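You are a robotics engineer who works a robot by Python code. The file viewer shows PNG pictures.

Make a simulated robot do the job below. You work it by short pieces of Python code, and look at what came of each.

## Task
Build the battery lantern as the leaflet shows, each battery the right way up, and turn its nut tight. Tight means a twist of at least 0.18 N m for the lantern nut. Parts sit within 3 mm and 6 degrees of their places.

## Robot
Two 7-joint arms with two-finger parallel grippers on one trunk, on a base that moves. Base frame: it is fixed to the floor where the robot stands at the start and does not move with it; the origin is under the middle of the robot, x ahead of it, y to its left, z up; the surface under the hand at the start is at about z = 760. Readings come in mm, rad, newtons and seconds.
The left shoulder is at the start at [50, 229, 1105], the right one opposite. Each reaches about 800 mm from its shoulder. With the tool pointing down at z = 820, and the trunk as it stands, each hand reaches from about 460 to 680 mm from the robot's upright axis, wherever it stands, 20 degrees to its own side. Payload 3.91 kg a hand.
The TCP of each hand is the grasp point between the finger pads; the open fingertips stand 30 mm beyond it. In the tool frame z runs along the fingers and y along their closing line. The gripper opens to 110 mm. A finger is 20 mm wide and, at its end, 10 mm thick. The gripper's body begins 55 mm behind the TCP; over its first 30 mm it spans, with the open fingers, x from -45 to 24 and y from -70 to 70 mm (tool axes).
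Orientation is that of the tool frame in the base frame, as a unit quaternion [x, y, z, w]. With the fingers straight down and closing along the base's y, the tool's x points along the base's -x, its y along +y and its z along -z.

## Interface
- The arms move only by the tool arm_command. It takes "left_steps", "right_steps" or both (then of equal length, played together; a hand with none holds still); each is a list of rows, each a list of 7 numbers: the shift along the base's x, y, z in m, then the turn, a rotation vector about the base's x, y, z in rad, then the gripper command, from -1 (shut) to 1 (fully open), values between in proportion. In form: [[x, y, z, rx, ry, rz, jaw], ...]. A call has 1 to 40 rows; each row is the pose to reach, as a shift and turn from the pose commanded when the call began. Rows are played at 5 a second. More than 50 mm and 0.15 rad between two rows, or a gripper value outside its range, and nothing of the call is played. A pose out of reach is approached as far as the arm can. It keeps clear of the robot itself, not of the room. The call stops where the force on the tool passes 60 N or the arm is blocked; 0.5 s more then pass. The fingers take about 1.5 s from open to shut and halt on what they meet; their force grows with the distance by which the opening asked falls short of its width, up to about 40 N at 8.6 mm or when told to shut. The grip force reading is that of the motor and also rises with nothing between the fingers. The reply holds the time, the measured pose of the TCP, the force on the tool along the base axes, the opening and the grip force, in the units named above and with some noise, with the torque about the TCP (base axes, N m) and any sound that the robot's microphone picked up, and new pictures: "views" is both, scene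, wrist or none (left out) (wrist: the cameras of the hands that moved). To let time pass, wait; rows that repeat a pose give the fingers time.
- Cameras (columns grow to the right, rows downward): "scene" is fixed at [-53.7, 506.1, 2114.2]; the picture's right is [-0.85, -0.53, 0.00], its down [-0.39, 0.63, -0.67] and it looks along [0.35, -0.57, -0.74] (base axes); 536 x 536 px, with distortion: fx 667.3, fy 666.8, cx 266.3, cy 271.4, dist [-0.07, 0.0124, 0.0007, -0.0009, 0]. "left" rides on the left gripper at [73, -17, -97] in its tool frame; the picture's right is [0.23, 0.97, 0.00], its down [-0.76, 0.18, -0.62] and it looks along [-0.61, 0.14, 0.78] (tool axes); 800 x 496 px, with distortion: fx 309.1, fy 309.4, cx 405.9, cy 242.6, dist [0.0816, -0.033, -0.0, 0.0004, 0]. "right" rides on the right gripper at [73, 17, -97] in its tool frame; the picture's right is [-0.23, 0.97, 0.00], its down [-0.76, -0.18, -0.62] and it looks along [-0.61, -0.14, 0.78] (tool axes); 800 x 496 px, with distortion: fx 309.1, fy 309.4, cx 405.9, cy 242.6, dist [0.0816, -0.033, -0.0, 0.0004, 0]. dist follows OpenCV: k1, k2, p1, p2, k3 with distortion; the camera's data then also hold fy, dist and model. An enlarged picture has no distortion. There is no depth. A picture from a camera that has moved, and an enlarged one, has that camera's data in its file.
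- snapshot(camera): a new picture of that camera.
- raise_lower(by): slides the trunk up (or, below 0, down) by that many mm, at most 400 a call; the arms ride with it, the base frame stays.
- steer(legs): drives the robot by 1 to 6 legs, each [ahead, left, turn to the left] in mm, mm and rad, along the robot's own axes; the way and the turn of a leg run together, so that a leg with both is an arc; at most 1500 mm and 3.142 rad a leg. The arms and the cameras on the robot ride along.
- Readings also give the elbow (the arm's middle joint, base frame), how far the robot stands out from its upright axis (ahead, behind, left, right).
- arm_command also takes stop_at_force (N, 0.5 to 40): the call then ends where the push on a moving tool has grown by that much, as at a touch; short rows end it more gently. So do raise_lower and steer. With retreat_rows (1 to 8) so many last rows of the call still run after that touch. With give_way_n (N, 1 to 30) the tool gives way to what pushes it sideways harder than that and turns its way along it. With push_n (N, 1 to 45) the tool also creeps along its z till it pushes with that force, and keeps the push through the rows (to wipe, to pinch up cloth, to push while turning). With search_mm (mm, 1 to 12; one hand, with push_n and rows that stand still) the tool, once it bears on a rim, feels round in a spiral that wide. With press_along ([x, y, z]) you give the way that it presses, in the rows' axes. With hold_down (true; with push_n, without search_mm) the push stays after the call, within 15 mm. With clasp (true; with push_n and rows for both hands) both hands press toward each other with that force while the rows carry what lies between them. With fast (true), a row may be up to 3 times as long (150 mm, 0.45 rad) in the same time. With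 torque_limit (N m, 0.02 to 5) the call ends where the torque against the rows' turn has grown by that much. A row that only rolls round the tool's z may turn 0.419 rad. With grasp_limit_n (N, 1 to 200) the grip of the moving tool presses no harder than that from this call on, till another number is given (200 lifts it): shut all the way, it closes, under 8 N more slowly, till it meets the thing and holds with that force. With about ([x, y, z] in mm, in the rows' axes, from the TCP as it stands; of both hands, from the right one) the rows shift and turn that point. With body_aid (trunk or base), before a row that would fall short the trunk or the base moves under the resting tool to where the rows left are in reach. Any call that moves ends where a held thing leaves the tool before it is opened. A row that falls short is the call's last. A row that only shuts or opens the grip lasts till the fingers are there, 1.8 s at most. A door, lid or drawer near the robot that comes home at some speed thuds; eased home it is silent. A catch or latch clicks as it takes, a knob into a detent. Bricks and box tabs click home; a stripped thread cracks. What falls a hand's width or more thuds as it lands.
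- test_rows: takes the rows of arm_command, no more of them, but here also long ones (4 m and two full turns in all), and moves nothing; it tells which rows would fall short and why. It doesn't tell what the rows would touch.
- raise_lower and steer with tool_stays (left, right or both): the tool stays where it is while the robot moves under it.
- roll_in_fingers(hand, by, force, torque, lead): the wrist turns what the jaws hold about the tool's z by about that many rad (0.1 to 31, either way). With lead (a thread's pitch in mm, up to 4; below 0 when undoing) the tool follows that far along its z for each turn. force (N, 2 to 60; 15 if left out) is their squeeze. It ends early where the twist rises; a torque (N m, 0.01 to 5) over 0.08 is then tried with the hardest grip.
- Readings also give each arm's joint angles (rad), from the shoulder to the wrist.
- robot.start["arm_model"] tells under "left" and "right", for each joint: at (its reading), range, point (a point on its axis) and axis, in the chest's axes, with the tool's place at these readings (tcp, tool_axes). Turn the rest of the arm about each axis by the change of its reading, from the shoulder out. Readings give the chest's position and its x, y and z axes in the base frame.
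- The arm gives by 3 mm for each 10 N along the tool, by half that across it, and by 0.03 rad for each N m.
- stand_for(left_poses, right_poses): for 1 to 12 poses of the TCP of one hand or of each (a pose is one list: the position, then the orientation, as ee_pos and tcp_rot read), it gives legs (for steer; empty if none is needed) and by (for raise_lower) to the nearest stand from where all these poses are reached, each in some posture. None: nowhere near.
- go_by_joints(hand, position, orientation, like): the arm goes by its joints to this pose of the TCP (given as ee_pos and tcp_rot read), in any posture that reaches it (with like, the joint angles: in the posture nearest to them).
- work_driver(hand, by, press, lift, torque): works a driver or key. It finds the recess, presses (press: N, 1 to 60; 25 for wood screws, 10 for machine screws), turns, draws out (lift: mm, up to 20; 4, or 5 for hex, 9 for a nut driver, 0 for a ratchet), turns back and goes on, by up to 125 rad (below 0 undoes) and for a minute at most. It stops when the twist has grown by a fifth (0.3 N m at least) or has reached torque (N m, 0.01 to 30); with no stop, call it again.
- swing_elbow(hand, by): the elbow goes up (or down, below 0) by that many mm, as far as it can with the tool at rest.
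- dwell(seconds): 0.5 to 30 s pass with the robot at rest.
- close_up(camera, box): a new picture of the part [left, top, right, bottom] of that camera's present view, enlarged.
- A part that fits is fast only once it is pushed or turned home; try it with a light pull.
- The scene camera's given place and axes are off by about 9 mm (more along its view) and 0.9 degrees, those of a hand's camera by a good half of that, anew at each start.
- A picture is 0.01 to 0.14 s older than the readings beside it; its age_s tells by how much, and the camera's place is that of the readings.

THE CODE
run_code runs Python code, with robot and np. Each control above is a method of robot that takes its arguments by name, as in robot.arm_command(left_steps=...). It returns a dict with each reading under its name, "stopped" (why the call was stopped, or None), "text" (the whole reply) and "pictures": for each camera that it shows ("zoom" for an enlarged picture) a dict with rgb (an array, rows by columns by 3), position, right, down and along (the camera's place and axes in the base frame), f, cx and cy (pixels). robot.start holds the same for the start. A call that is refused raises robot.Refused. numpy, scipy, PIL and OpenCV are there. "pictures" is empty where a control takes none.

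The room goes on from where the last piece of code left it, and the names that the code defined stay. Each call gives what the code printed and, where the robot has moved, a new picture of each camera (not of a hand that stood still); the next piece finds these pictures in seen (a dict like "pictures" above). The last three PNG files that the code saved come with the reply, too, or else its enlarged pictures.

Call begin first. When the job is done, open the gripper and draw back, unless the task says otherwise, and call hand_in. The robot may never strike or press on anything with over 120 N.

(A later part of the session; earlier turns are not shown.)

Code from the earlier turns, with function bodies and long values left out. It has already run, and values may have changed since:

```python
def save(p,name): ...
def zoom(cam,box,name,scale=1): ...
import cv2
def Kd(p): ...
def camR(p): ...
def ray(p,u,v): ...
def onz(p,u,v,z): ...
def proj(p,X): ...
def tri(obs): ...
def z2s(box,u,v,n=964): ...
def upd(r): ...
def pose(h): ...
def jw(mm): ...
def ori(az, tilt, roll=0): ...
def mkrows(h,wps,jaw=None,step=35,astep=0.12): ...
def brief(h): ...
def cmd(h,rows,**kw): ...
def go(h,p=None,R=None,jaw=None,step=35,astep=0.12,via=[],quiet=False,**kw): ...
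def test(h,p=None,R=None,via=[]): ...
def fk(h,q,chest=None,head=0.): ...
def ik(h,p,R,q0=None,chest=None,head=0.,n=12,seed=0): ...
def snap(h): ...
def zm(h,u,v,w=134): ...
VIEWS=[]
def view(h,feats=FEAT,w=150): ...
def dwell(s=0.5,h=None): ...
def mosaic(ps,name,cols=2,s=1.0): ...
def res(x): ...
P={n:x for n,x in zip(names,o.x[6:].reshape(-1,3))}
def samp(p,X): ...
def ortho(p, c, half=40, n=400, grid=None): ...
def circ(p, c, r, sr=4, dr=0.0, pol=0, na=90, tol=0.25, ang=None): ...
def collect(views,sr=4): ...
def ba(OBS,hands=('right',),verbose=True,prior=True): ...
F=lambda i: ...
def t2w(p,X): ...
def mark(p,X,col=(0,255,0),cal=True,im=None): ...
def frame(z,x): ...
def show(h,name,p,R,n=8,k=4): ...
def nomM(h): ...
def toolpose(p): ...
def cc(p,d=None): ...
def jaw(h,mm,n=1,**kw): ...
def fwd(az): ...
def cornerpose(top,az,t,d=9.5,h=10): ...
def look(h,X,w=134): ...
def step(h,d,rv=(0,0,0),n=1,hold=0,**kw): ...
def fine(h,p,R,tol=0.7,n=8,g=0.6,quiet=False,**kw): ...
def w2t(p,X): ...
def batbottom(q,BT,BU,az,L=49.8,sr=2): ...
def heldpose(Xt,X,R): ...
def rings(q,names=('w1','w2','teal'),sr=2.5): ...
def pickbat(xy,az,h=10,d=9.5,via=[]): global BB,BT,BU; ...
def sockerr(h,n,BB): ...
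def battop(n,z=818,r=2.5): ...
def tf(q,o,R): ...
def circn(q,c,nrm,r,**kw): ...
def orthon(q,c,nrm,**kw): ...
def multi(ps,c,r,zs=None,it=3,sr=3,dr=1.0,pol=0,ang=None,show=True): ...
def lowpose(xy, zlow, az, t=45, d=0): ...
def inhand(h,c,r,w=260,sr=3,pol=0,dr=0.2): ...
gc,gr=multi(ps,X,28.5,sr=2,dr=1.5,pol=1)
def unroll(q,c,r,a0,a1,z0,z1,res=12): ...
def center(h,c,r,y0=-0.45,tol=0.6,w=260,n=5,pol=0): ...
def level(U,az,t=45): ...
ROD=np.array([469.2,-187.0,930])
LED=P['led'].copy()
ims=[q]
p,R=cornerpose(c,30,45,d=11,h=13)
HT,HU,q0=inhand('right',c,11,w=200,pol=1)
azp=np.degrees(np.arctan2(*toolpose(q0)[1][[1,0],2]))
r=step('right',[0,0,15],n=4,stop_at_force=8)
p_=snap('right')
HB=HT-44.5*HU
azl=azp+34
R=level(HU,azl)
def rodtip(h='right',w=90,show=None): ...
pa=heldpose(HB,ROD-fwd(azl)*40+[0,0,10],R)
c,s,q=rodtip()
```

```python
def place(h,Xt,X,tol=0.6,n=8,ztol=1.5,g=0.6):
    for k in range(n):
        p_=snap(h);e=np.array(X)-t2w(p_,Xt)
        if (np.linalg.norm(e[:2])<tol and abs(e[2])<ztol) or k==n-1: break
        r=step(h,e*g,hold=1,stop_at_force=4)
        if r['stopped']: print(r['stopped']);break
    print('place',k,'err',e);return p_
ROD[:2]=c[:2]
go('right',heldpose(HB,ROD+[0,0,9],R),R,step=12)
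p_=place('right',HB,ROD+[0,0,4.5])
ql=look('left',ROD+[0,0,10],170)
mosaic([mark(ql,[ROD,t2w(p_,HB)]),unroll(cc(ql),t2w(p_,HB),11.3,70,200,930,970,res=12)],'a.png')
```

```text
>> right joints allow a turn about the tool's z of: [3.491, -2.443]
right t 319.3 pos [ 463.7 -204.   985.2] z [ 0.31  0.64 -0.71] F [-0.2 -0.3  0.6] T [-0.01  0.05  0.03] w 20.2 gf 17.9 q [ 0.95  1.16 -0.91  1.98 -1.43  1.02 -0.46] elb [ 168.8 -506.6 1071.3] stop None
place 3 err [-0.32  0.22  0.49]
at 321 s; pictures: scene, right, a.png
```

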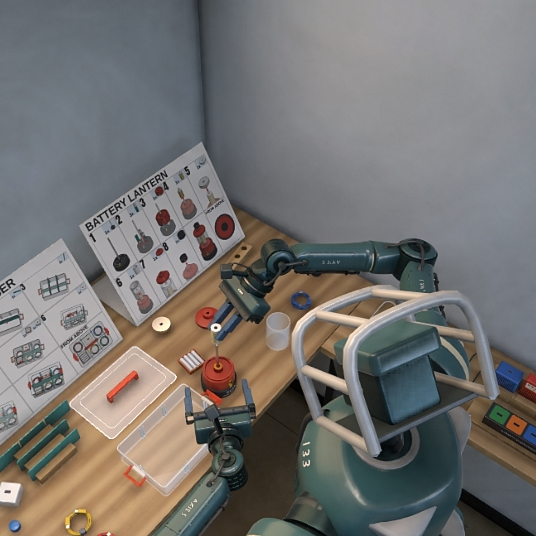

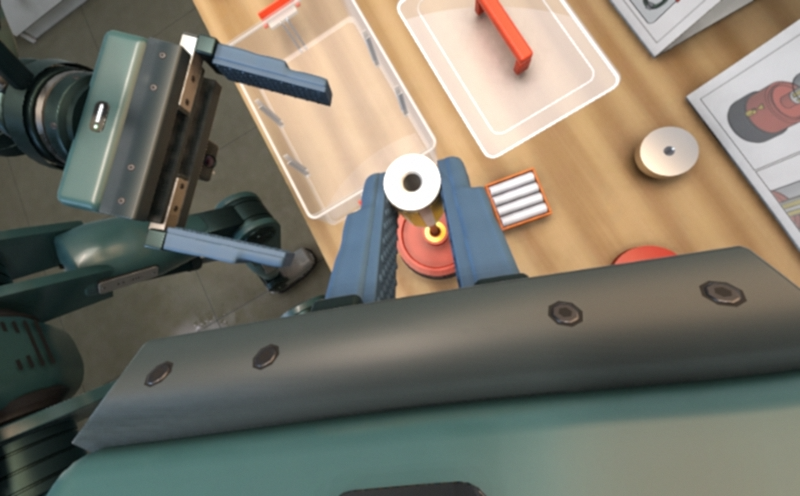

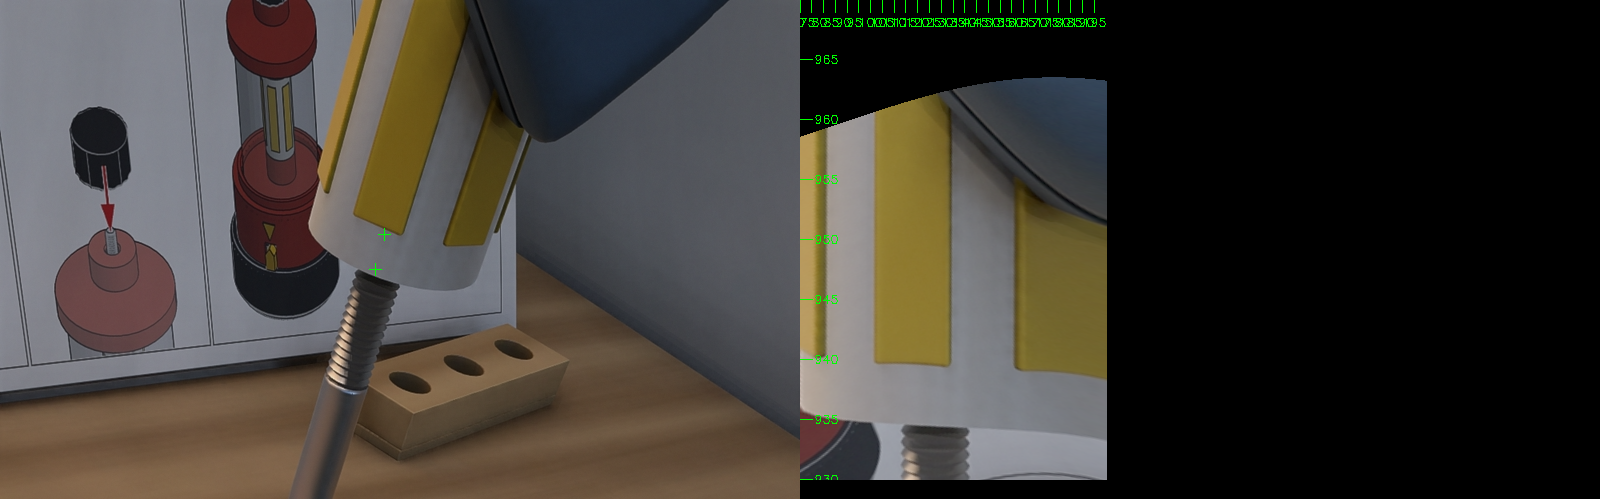

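```python
r=step('right',[0.2,0.3,-14],n=10,stop_at_force=2.5);brief('right')
if not r['stopped']:
    r=go('right',heldpose(HB,[*ROD[:2],841],R),R,step=4.5,stop_at_force=4)
p_=snap('right');print(t2w(p_,HB))
ql=look('left',[*ROD[:2],865],240);qr=look('right',t2w(p_,HT),240);mosaic([ql,qr],'a.png')
```

```text
right t 323.4 pos [ 461.7 -201.8  967.7] z [ 0.31  0.64 -0.71] F [ 0.4 -0.2  0. ] T [-0.01 -0.05 -0.03] w 20.2 gf 17.5 q [ 0.92  1.16 -0.92  1.99 -1.45  0.98 -0.48] elb [ 167.5 -506.8 1064. ] stop None
  >> right joints allow a turn about the tool's z of: [3.491, -2.269]
right t 327.8 pos [ 461.5 -201.3  885.3] z [ 0.32  0.63 -0.71] F [-0.5 -0.1  0. ] T [-0.01  0.01  0.  ] w 20.2 gf 17.7 q [ 0.76  1.12 -0.99  1.92 -1.53  0.82 -0.58] elb [ 159.1 -502.9 1039.4] stop None
[ 469.09 -186.41  840.3 ]
at 328 s; pictures: scene, right, a.png
```

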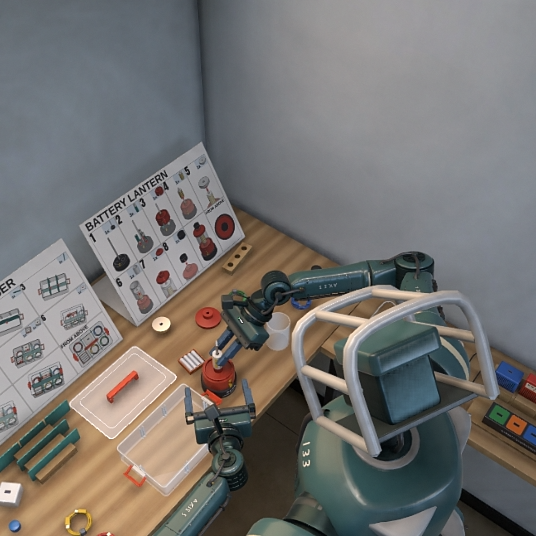

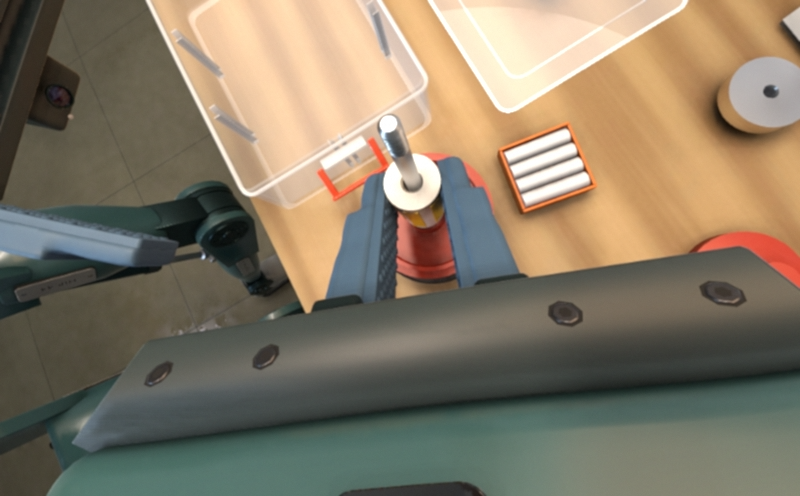

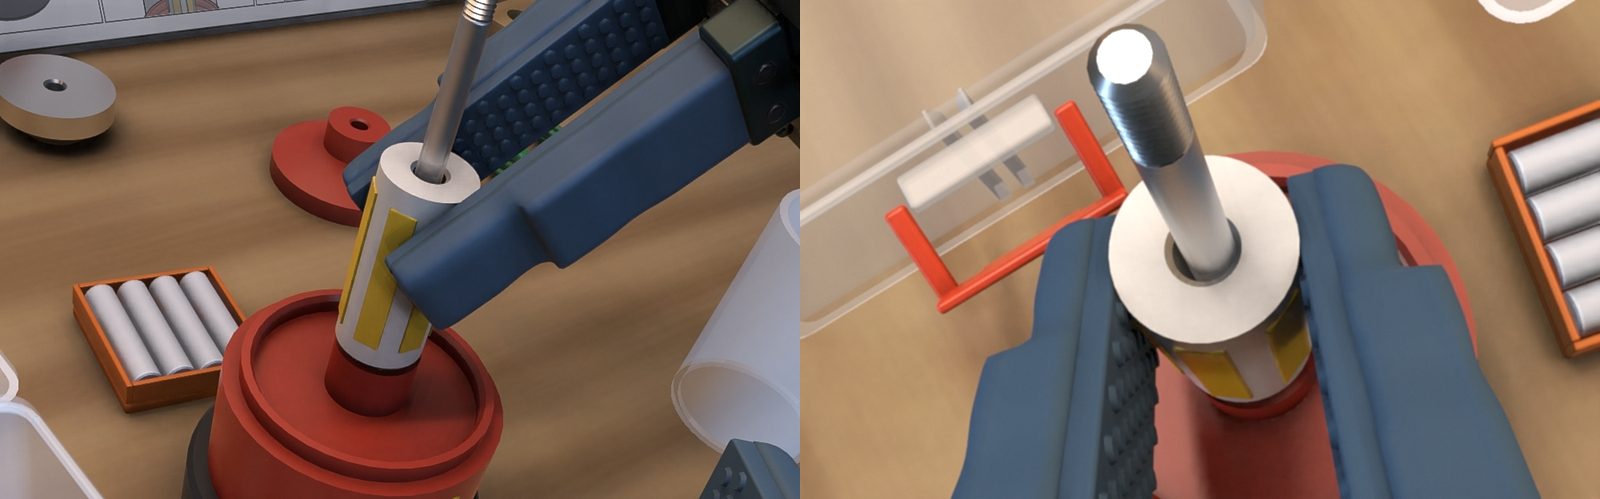

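```python
r=step('right',[0,-0.3,-9],n=9,stop_at_force=4);brief('right')
p_=snap('right');print(t2w(p_,HB))
jaw('right',34);pos,_=pose('right')
go('right',pos-fwd(azl)*45+[0,0,35],R,step=12);dwell(0.5)
qr=look('right',[*ROD[:2],881],200);ql2=look('left',[*ROD[:2],875],170)
multi([cc(qr),cc(ql2)],[*ROD[:2],881],11,dr=0.2,pol=1)
RF=P['refl'].copy();p,R=lowpose(RF,764.2,15,d=1.5);print(p)
via=[([520,-310,930],ori(40,45,180)),(p+[-20,-10,80],R)]
test('right',p,R,via=via)
go('right',p+[0,0,35],R,via=via,jaw=jw(58));fine('right',p+[0,0,35],R,tol=1.0,n=2)
q=look('right',RF,260);c,r,s=circ(cc(q),RF,23,sr=4,dr=0.2);print(c,r,s)
qf=zm('left',312,110,70)
mosaic([qr,ql2,q,qf],'a.png')
```

```text
right t 329.6 pos [ 462.6 -202.8  883.5] z [ 0.32  0.63 -0.71] F [-0.4  0.3  0.7] T [ 0.03 -0.02  0.  ] w 20.2 gf 17.0 q [ 0.76  1.12 -0.99  1.91 -1.53  0.81 -0.59] elb [ 159.6 -500.8 1039.7] stop stopped in row 7 (right hand): the force on the tool changed by as much as was asked; the commanded pose now lies on the row's line, as far along as the tool got
[ 469.9  -187.45  837.98]
  >> right joints allow a turn about the tool's z of: [3.491, -2.269]
right t 330.2 pos [ 462.6 -202.8  883.5] z [ 0.32  0.63 -0.71] F [ 0.1  0.8 -0.3] T [0.   0.   0.03] w 34.5 gf 0.2 q [ 0.76  1.12 -0.99  1.91 -1.53  0.81 -0.59] elb [ 159.6 -500.8 1039.7] stop None
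  >> right joints allow a turn about the tool's z of: [3.665, -2.269]
right t 331.7 pos [ 440.9 -242.   918.5] z [ 0.31  0.63 -0.71] F [-0.4 -0.3 -0.5] T [-0.02 -0.01  0.  ] w 34.5 gf 0.1 q [ 0.74  1.29 -0.92  1.98 -1.36  0.85 -0.69] elb [ 126.  -521.1 1072.4] stop None
[ 468.4  -187.54  881.92] 11.07 [0.4, 0.4] [11.09 11.05]
[ 672.9  -248.78  792.48]
every row is in reach
  >> right joints allow a turn about the tool's z of: [3.316, -4.363]
right t 334.8 pos [ 673.1 -249.1  826.9] z [ 0.68  0.18 -0.71] F [-0.6 -0.6 -0.1] T [-0.01 -0.02  0.01] w 58.2 gf 0.1 q [ 0.93  0.62 -1.02  1.18 -2.29  0.74  0.27] elb [ 265.2 -392.5  990.8] stop None
fine right 0 [ 673.1 -249.1  826.9] err [ 0.2  -0.32 -0.58] [-0.23  0.01 -0.04] F [-0.6 -0.6 -0.1]
[ 684.01 -245.16  777.51] 23.294017414126376 0.9444444444444444
at 335 s; pictures: scene, right, a.png
```

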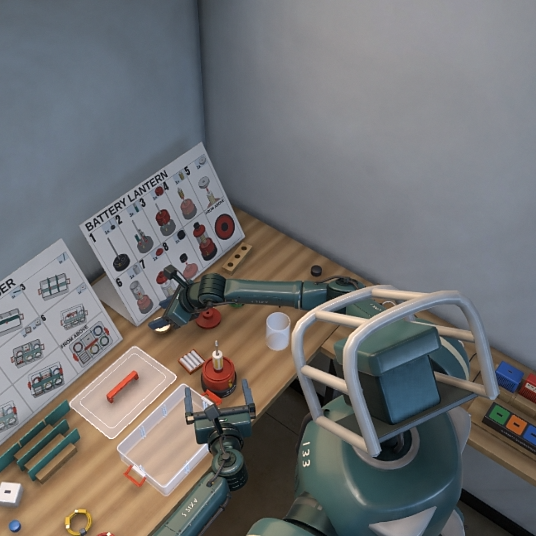

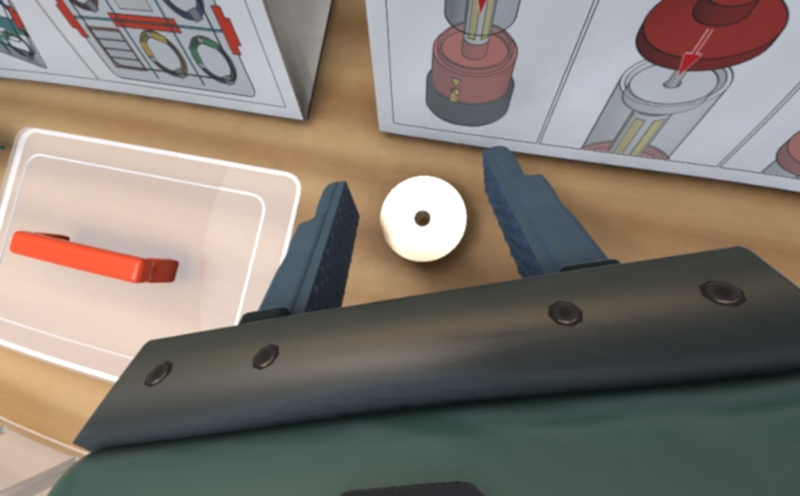

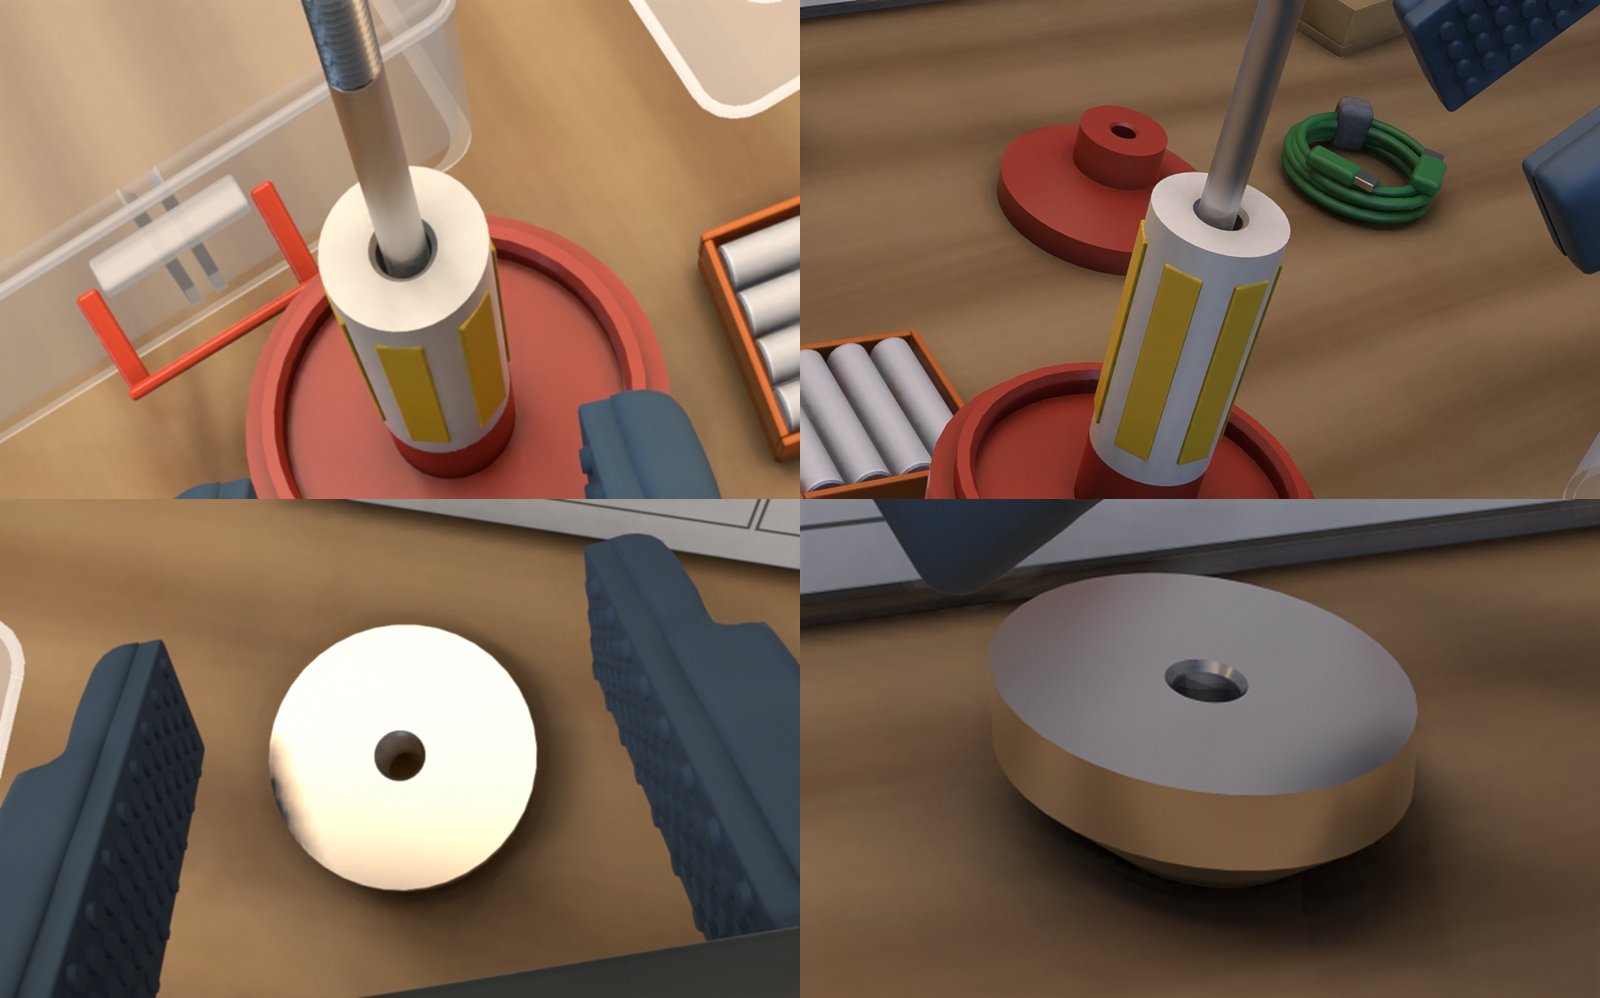

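```python
c2,r2=multi([cc(q),cc(qf),cc(VIEWS[11]['refl']),cc(VIEWS[16]['refl'])],RF,23,dr=0.3)
zt=778.5
c,r,s=circ(cc(q),[*RF[:2],zt],23,sr=4,dr=0.3);print(c,r,s)
p,R=lowpose(c,764.8,15,d=1.5)
r=go('right',p,R,step=6,stop_at_force=4);assert not r['stopped'];fine('right',p,R,n=3,stop_at_force=4)
c,q=center('right',c,23.1,w=260)
jaw('right',0,grasp_limit_n=25);dwell(0.5,'right')
HT,HU,q0=inhand('right',c,23.1,w=260)
r=step('right',[0,0,15],n=4,stop_at_force=8);step('right',[-15,-5,60],n=3);dwell(0.5,'right')
p_=snap('right');q=look('right',t2w(p_,HT),260)
x,r_,s=circ(cc(q),t2w(q,HT),23.1,sr=2,dr=0.2);print(w2t(q,x),r_,s)
ql=look('left',t2w(q,HT),80)
mosaic([q0,q,mark(ql,t2w(q,[HT,HT-17*HU]))],'a.png')
```

```text
[ 684.51 -245.54  777.45] 23.12 [0.62, 0.26, 0.4, 0.45] [23.3  23.06 23.05 23.06]
[ 683.84 -245.27  778.5 ] 23.154815133758976 0.9444444444444444
  >> right joints allow a turn about the tool's z of: [3.491, -4.887]
right t 336.6 pos [ 672.3 -248.4  791.9] z [ 0.68  0.18 -0.71] F [ 0.1  0.2 -0.5] T [-0.01  0.02 -0.01] w 58.2 gf 0.0 q [ 0.89  0.58 -1.03  1.1  -2.29  0.66  0.24] elb [ 264.8 -384.7  978.3] stop None
fine right 2 [ 670.3 -249.4  795.7] err [-1.33 -0.86  2.62] [-0.07 -0.07 -0.11] F [ 0.1  0.8 -0.4]
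  in tool [-1.18 -0.36 20.85] 23.17 1.0
  >> right joints allow a turn about the tool's z of: [3.491, -4.887]
right t 339.6 pos [ 671.  -248.1  793.1] z [ 0.68  0.18 -0.71] F [1.1 0.2 0.1] T [ 0.01 -0.02  0.  ] w 43.9 gf 23.2 q [ 0.88  0.59 -1.02  1.12 -2.3   0.66  0.25] elb [ 263.  -385.1  982.6] stop None
right t 340.2 pos [ 671.  -248.1  793. ] z [ 0.68  0.18 -0.71] F [-0.5  0.2 -0.9] T [-0.02  0.04  0.  ] w 43.9 gf 23.2 q [ 0.88  0.59 -1.02  1.12 -2.3   0.66  0.25] elb [ 263.  -385.1  982.6] stop None
inhand [ 684.71 -244.29  778.5 ] 23.04 0.86 [ 0.07 -0.39 19.82] [ 0.71  0.   -0.71]
right t 342.9 pos [ 655.5 -252.6  868.1] z [ 0.68  0.18 -0.71] F [ 0.  -0.7 -0.5] T [-0.02  0.03 -0.01] w 43.9 gf 23.2 q [ 0.94  0.71 -1.01  1.36 -2.29  0.83  0.35] elb [ 255.9 -420.3 1008.6] stop None
[ 0.11 -0.37 19.85] 23.025116699881192 0.8222222222222222
at 343 s; pictures: scene, right, a.png
```

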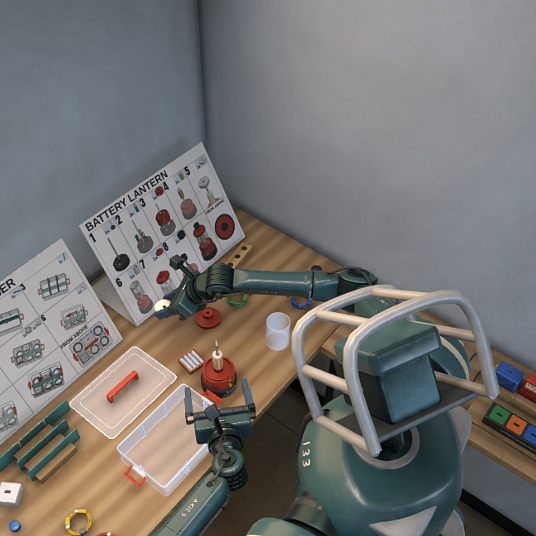

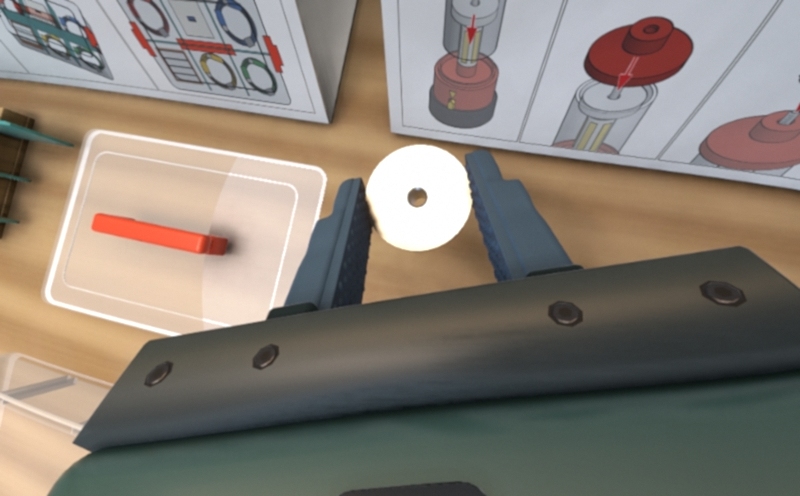

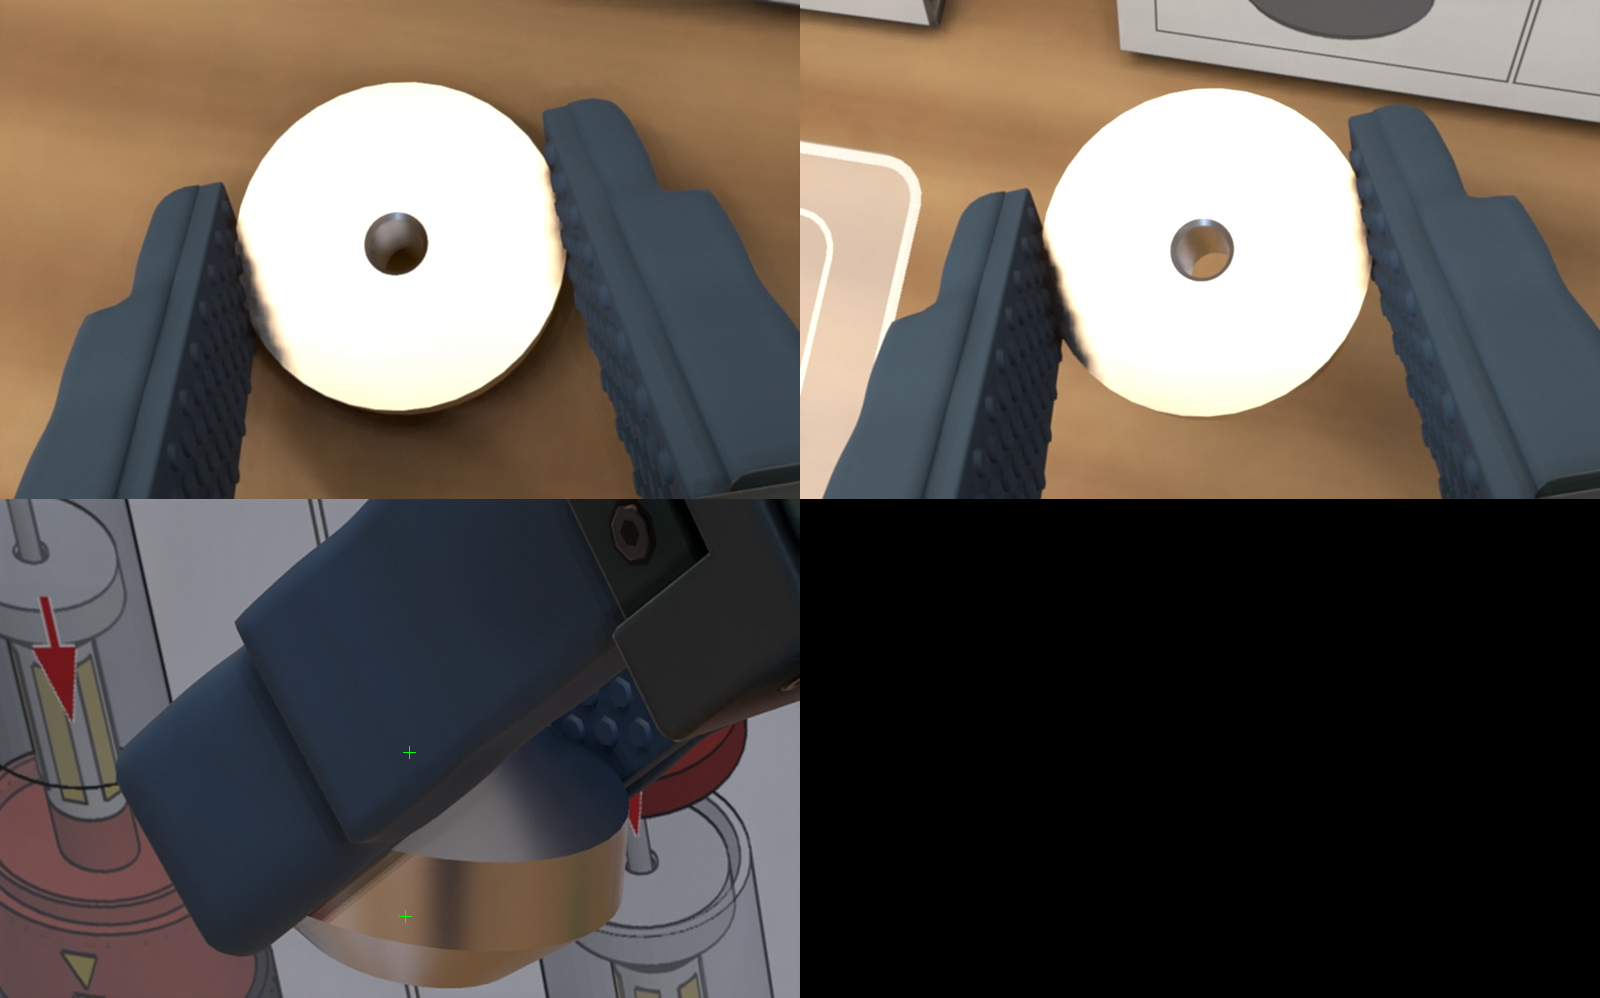

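```python
HB=HT-17*HU;azl=75;R=level(HU,azl)
pa=heldpose(HB,ROD-fwd(azl)*50+[0,0,14],R)
via=[([580,-300,975],ori(40,45,180))]
test('right',heldpose(HB,[*ROD[:2],881],R),R,via=via+[(pa,R),(heldpose(HB,ROD+[0,0,10],R),R)])
go('right',pa,R,via=via,step=30);dwell(0.5)
c,s,q=rodtip();assert s>0.6
ROD[:2]=c[:2]
go('right',heldpose(HB,ROD+[0,0,10],R),R,step=12)
p_=place('right',HB,ROD+[0,0,4.5])
ql=look('left',ROD+[0,0,10],170);qr=look('right',t2w(p_,HT),70)
mosaic([mark(ql,[ROD,t2w(p_,HB)]),mark(qr,[ROD])],'a.png')
```

```text
every row is in reach
  >> right joints allow a turn about the tool's z of: [3.84, -2.094]
right t 345.5 pos [ 453.2 -248.4  976.7] z [ 0.19  0.68 -0.71] F [ 0.2 -0.6  0.4] T [0.01 0.   0.05] w 43.9 gf 23.3 q [ 0.85  1.21 -0.8   1.86 -1.21  1.16 -0.86] elb [ 152.  -510.7 1070.8] stop None
rod tip right [ 469.81 -186.43  931.5 ] 2.01 1.0
  >> right joints allow a turn about the tool's z of: [3.665, -2.269]
right t 347.4 pos [ 466.4 -201.2  972.2] z [ 0.18  0.69 -0.7 ] F [0.2 0.1 0.3] T [ 0.01  0.   -0.01] w 43.9 gf 22.6 q [ 0.9   1.07 -0.84  1.86 -1.33  1.14 -0.72] elb [ 185.5 -494.1 1052.7] stop None
place 2 err [-0.48  0.29 -1.01]
at 349 s; pictures: scene, right, a.png
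```

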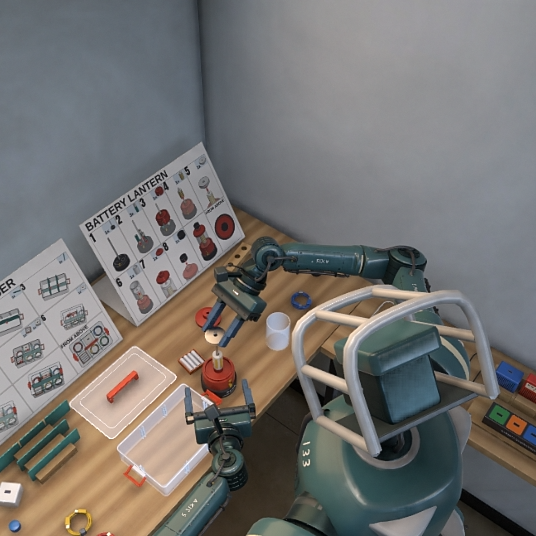

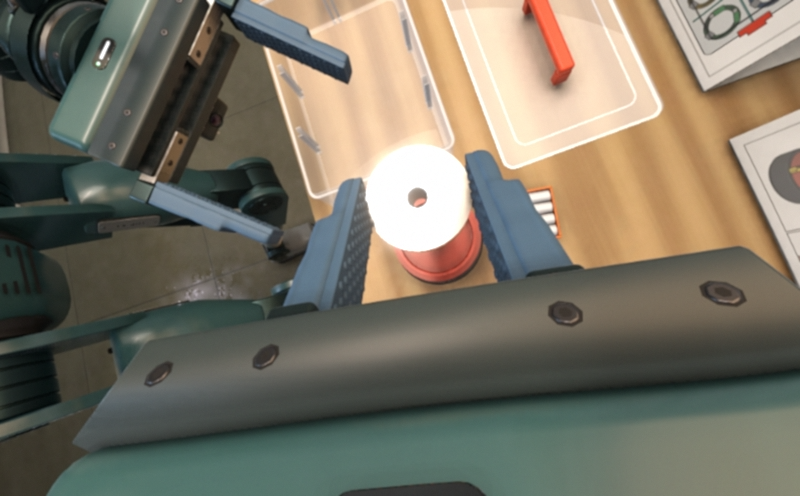

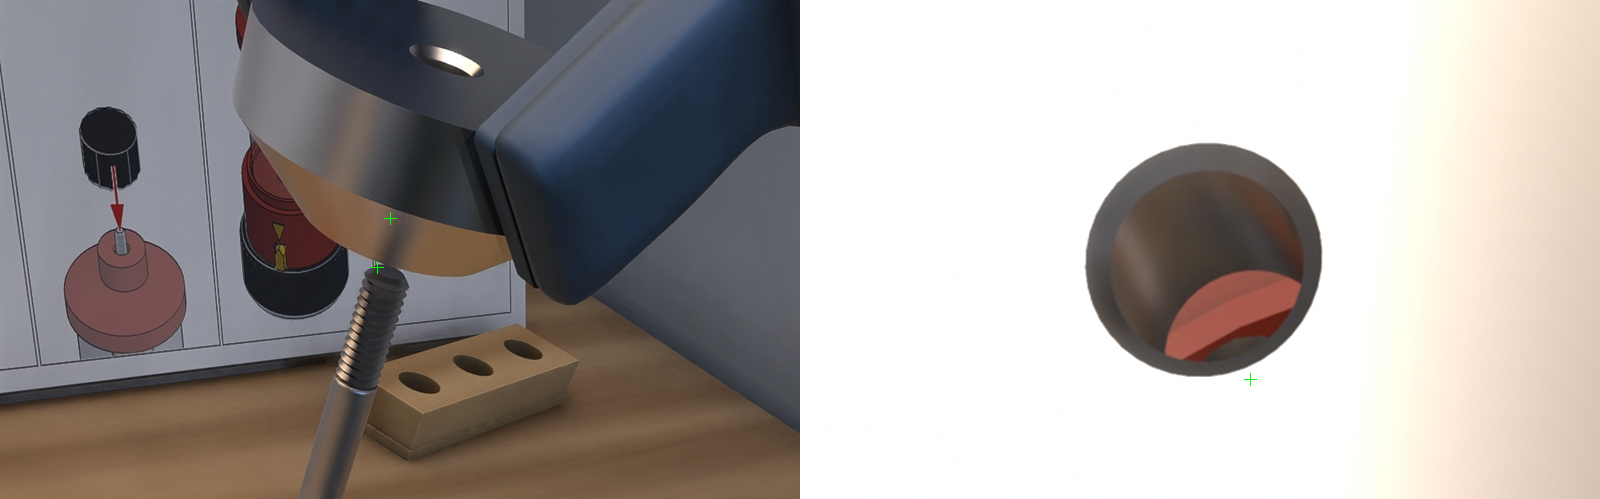

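```python
r=step('right',[-0.7,-0.7,-3],n=3,stop_at_force=2.5)
r=step('right',[0,0,-15],n=10,stop_at_force=2.5);brief('right')
if not r['stopped']:
    r=step('right',[0,0,-32],n=9,stop_at_force=4);brief('right')
p_=snap('right');print(t2w(p_,HB))
ql=look('left',[*ROD[:2],890],240);qr=look('right',t2w(p_,HT),240);mosaic([ql,qr],'a.png')
```

```text
right t 351.6 pos [ 466.2 -200.2  950.4] z [ 0.18  0.69 -0.7 ] F [ 0.6 -0.2  0.7] T [ 0.05  0.01 -0.02] w 43.9 gf 22.8 q [ 0.86  1.07 -0.86  1.85 -1.35  1.11 -0.76] elb [ 184.9 -492.3 1044.8] stop None
right t 353.8 pos [ 465.9 -201.3  919. ] z [ 0.18  0.69 -0.7 ] F [ 0.2 -0.2 -0.4] T [ 0.01  0.02 -0.01] w 43.9 gf 23.4 q [ 0.83  1.07 -0.91  1.83 -1.36  1.04 -0.81] elb [ 178.3 -491.6 1039.7] stop None
[ 469.49 -188.06  887.69]
at 354 s; pictures: scene, right, a.png
```

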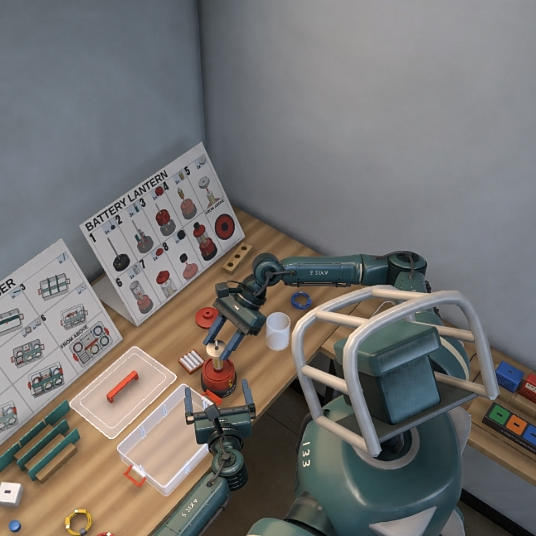

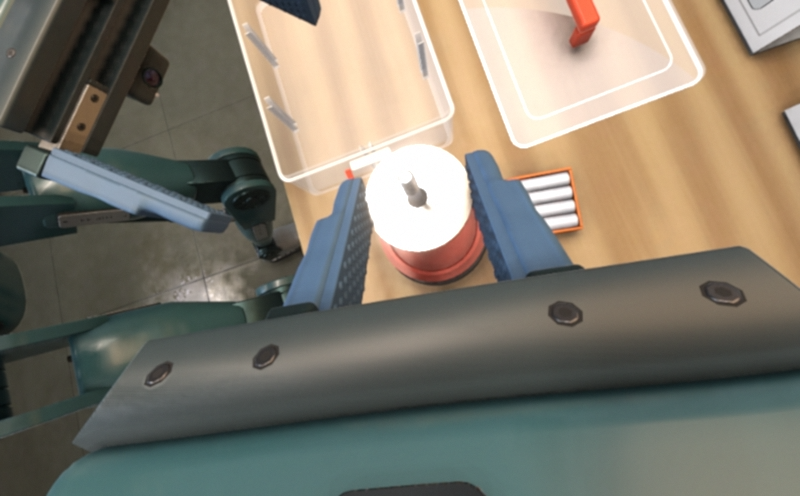

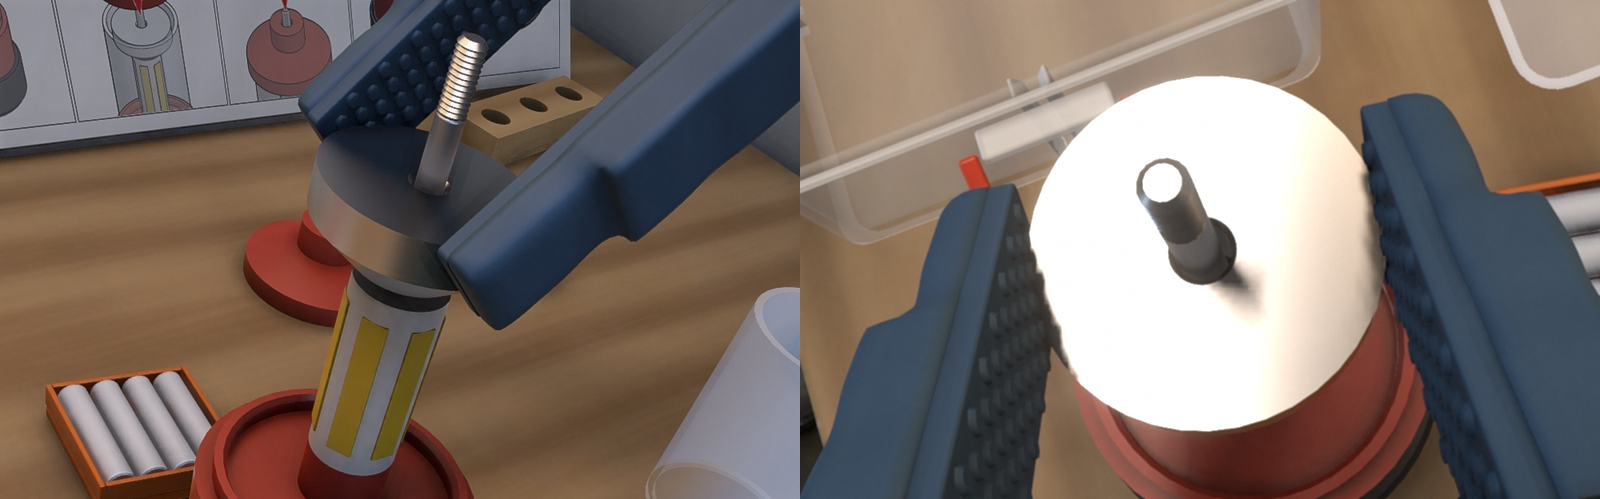

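```python
r=step('right',[0,0.4,-11],n=10,stop_at_force=4);brief('right')
p_=snap('right');print(t2w(p_,HB))
jaw('right',58);pos,_=pose('right')
go('right',pos-fwd(azl)*50+[0,0,40],R,step=12);dwell(0.5)
qr=look('right',[*ROD[:2],899],200);ql2=look('left',[*ROD[:2],890],170)
multi([cc(qr),cc(ql2)],[*ROD[:2],899],23,dr=0.2)
p,R=cornerpose(gc,35,45,d=13,h=14);print(p)
via=[([430,-340,940],ori(50,45,180))]
test('right',p,R,via=via+[(p+[0,0,50],R)])
go('right',p+[0,0,45],R,via=via,jaw=jw(72));fine('right',p+[0,0,45],R,tol=1.0,n=2)
q=look('right',gc,260);c,r,s=circ(cc(q),gc,29.1,sr=4,dr=0.3);print(c,r,s)
qf=look('left',gc-[0,0,40],170)
mosaic([qr,ql2,q,qf],'a.png')
```

```text
right t 355.7 pos [ 466.1 -200.9  915.5] z [ 0.18  0.69 -0.7 ] F [-0.3 -0.4 -0.3] T [ 0.03  0.   -0.05] w 43.9 gf 22.8 q [ 0.82  1.06 -0.91  1.82 -1.36  1.03 -0.82] elb [ 179.7 -490.7 1038.3] stop stopped in row 7 (right hand): the force on the tool changed by as much as was asked; the commanded pose now lies on the row's line, as far along as the tool got
[ 469.74 -187.25  884.23]
  >> right joints allow a turn about the tool's z of: [3.84, -2.094]
right t 356.2 pos [ 466.1 -200.9  915.5] z [ 0.18  0.69 -0.7 ] F [-0.5  0.8 -1. ] T [ 0.01 -0.02  0.02] w 57.9 gf 0.0 q [ 0.82  1.06 -0.91  1.82 -1.36  1.03 -0.82] elb [ 179.7 -490.7 1038.3] stop None
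  >> right joints allow a turn about the tool's z of: [3.84, -2.094]
right t 357.9 pos [ 454.1 -248.7  955.4] z [ 0.19  0.69 -0.7 ] F [ 0.5 -0.4  0.6] T [-0.03  0.01  0.02] w 57.9 gf 0.1 q [ 0.82  1.21 -0.83  1.84 -1.21  1.11 -0.89] elb [ 149.  -515.6 1066.4] stop None
[ 470.13 -187.93  899.71] 23.1 [0.82, 0.82] [23.15 23.06]
[ 404.32 -377.47  839.69]
every row is in reach
  >> right joints allow a turn about the tool's z of: [5.76, -2.443]
right t 360.2 pos [ 403.7 -377.7  883.2] z [ 0.58  0.4  -0.71] F [ 0.   0.7 -0.1] T [-0.01 -0.01  0.  ] w 71.9 gf 0.0 q [ 0.47  1.71 -0.99  2.04 -1.22  0.31 -0.6 ] elb [  45.1 -538.1 1169.8] stop None
fine right 1 [ 403.9 -376.8  885.3] err [-0.42  0.67  0.61] [-0.11 -0.04 -0.02] F [0.2 0.  0.5]
[ 417.2  -367.46  839.55] 29.11085415645275 0.9888888888888889
at 361 s; pictures: scene, right, a.png
```

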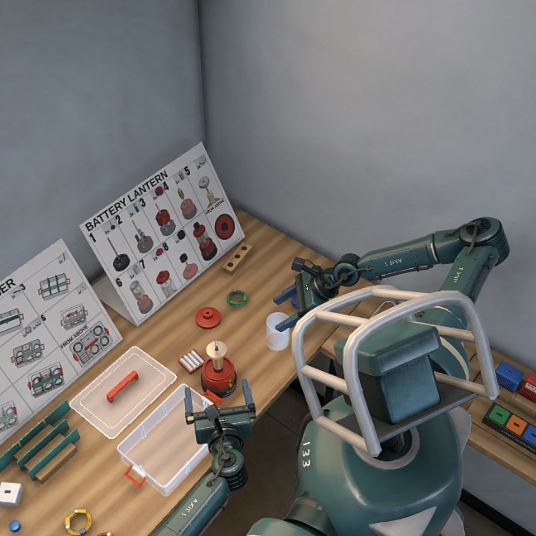

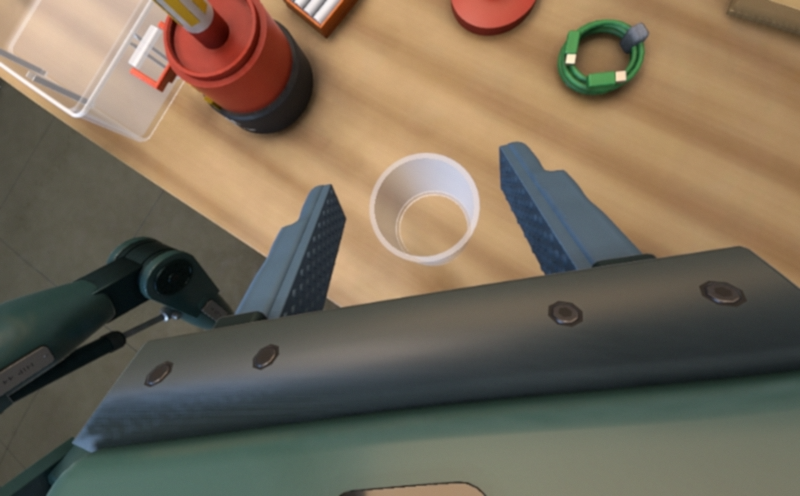

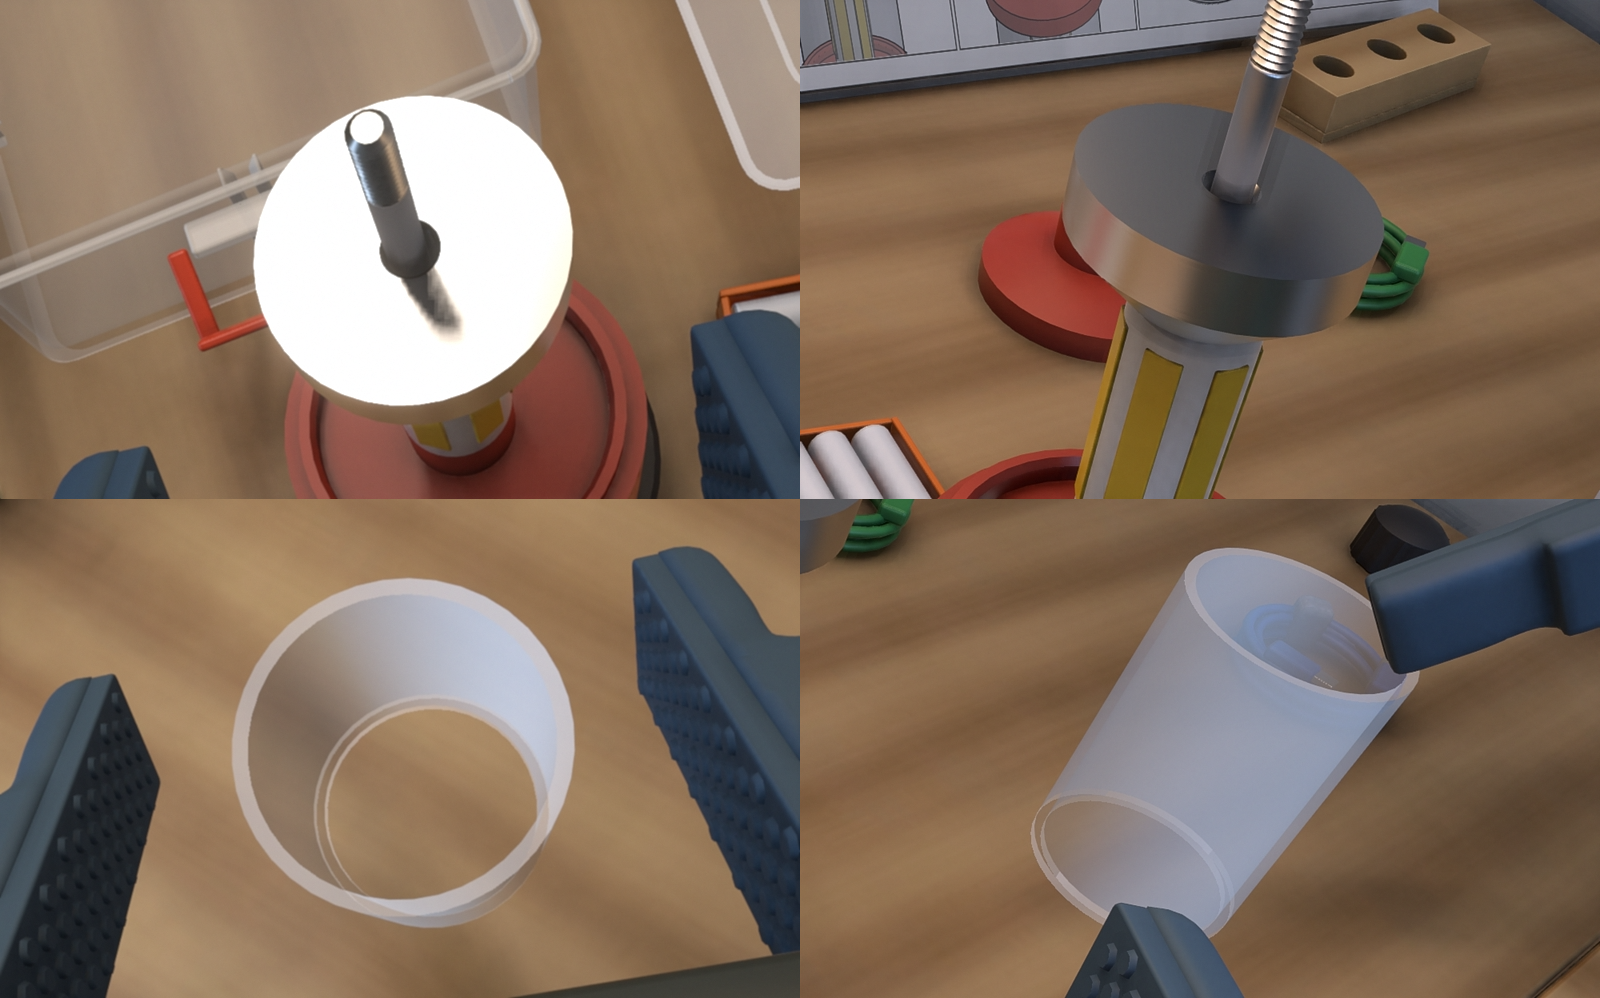

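```python
p,R=cornerpose(c,58,45,d=13,h=14)
test('right',p,R,via=[(p+[0,0,40],R)])
go('right',p+[0,0,38],R);fine('right',p+[0,0,38],R,tol=1.0,n=2)
q=look('right',gc,260);c,r,s=circ(cc(q),gc,29.1,sr=4,dr=0.3);print(c,r,s)
p,R=cornerpose(c,58,45,d=13,h=14)
r=go('right',p,R,step=7,stop_at_force=4);assert not r['stopped'];fine('right',p,R,n=3,stop_at_force=4)
c,q=center('right',c,29.1,w=300)
jaw('right',0,grasp_limit_n=15);dwell(0.5,'right')
HT,HU,q0=inhand('right',c,29.1,w=300)
r=step('right',[0,0,15],n=4,stop_at_force=8);step('right',[0,0,70],n=3);dwell(0.5,'right')
p_=snap('right');q=look('right',t2w(p_,HT),300)
x,r_,s=circ(cc(q),t2w(q,HT),29.1,sr=2,dr=0.2);print(w2t(q,x),r_,s)
for k in(q0,q):
    x,r_,s=circ(cc(k),t2w(k,HT-78*HU),26.5,sr=2,dr=0.4);print(w2t(k,x)+78*HU,r_,s)
mosaic([q0,q,ortho(cc(q),t2w(q,HT-78*HU),40,480,[26.5,29.1])],'a.png')
```

```text
every row is in reach
  >> right joints allow a turn about the tool's z of: [4.189, -1.571]
right t 361.9 pos [ 410.3 -380.9  877.8] z [ 0.37  0.6  -0.71] F [-0.1 -0.5  0.6] T [ 0.02  0.   -0.02] w 71.9 gf 0.1 q [ 0.6   1.58 -1.02  1.79 -0.82  0.73 -1.31] elb [  67.4 -540.  1131. ] stop None
fine right 1 [ 408.4 -380.6  877.5] err [-0.7  -0.18 -0.19] [ 0.06 -0.01  0.02] F [-0.4 -0.3  0. ]
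[ 416.85 -367.9   839.55] 29.048048263368692 1.0
  >> right joints allow a turn about the tool's z of: [4.363, -1.571]
right t 364.8 pos [ 409.3 -379.7  839.4] z [ 0.37  0.6  -0.71] F [ 0.3  0.5 -0.2] T [-0.04  0.01  0.01] w 71.9 gf 0.1 q [ 0.55  1.51 -1.05  1.74 -0.81  0.68 -1.38] elb [  76.9 -540.6 1117.1] stop None
fine right 2 [ 406.6 -380.   841.1] err [-2.15  0.86  1.41] [-0.15 -0.02 -0.47] F [-0.2 -0.6 -0.3]
  in tool [10.25  1.44 11.55] 29.27 0.99
  in tool [10.51  1.14 11.72] 29.3 1.0
  in tool [10.69 -0.31 10.87] 29.14 0.96
  >> right joints allow a turn about the tool's z of: [4.363, -1.571]
right t 369.6 pos [ 409.9 -382.   840.6] z [ 0.38  0.6  -0.71] F [-0.4 -0.2 -0.3] T [ 0.01  0.01 -0.01] w 57.4 gf 11.6 q [ 0.55  1.52 -1.05  1.73 -0.81  0.68 -1.38] elb [  77.4 -537.6 1115.2] stop None
right t 370.1 pos [ 409.9 -382.   840.6] z [ 0.38  0.6  -0.71] F [ 0.  -0.4 -0.2] T [ 0.02 -0.03 -0.01] w 57.4 gf 12.0 q [ 0.55  1.52 -1.05  1.73 -0.81  0.68 -1.38] elb [  77.4 -537.6 1115.2] stop None
inhand [ 417.26 -368.82  839.55] 29.11 0.98 [10.74 -0.51 10.8 ] [ 0.71 -0.   -0.7 ]
right t 373.4 pos [ 410.7 -381.5  925.3] z [ 0.38  0.6  -0.71] F [ 0.1  0.1 -0.3] T [ 0.   -0.02 -0.03] w 57.4 gf 12.0 q [ 0.63  1.64 -0.94  1.84 -0.83  0.8  -1.21] elb [  55.4 -537.4 1156. ] stop None
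[10.76 -0.49 10.81] 29.113163136161308 1.0
[10.39 -0.33 10.45] 25.885423349892488 0.8333333333333334
[10.35 -0.33 10.4 ] 25.921347999265006 0.9444444444444444
at 373 s; pictures: scene, right, a.png
```

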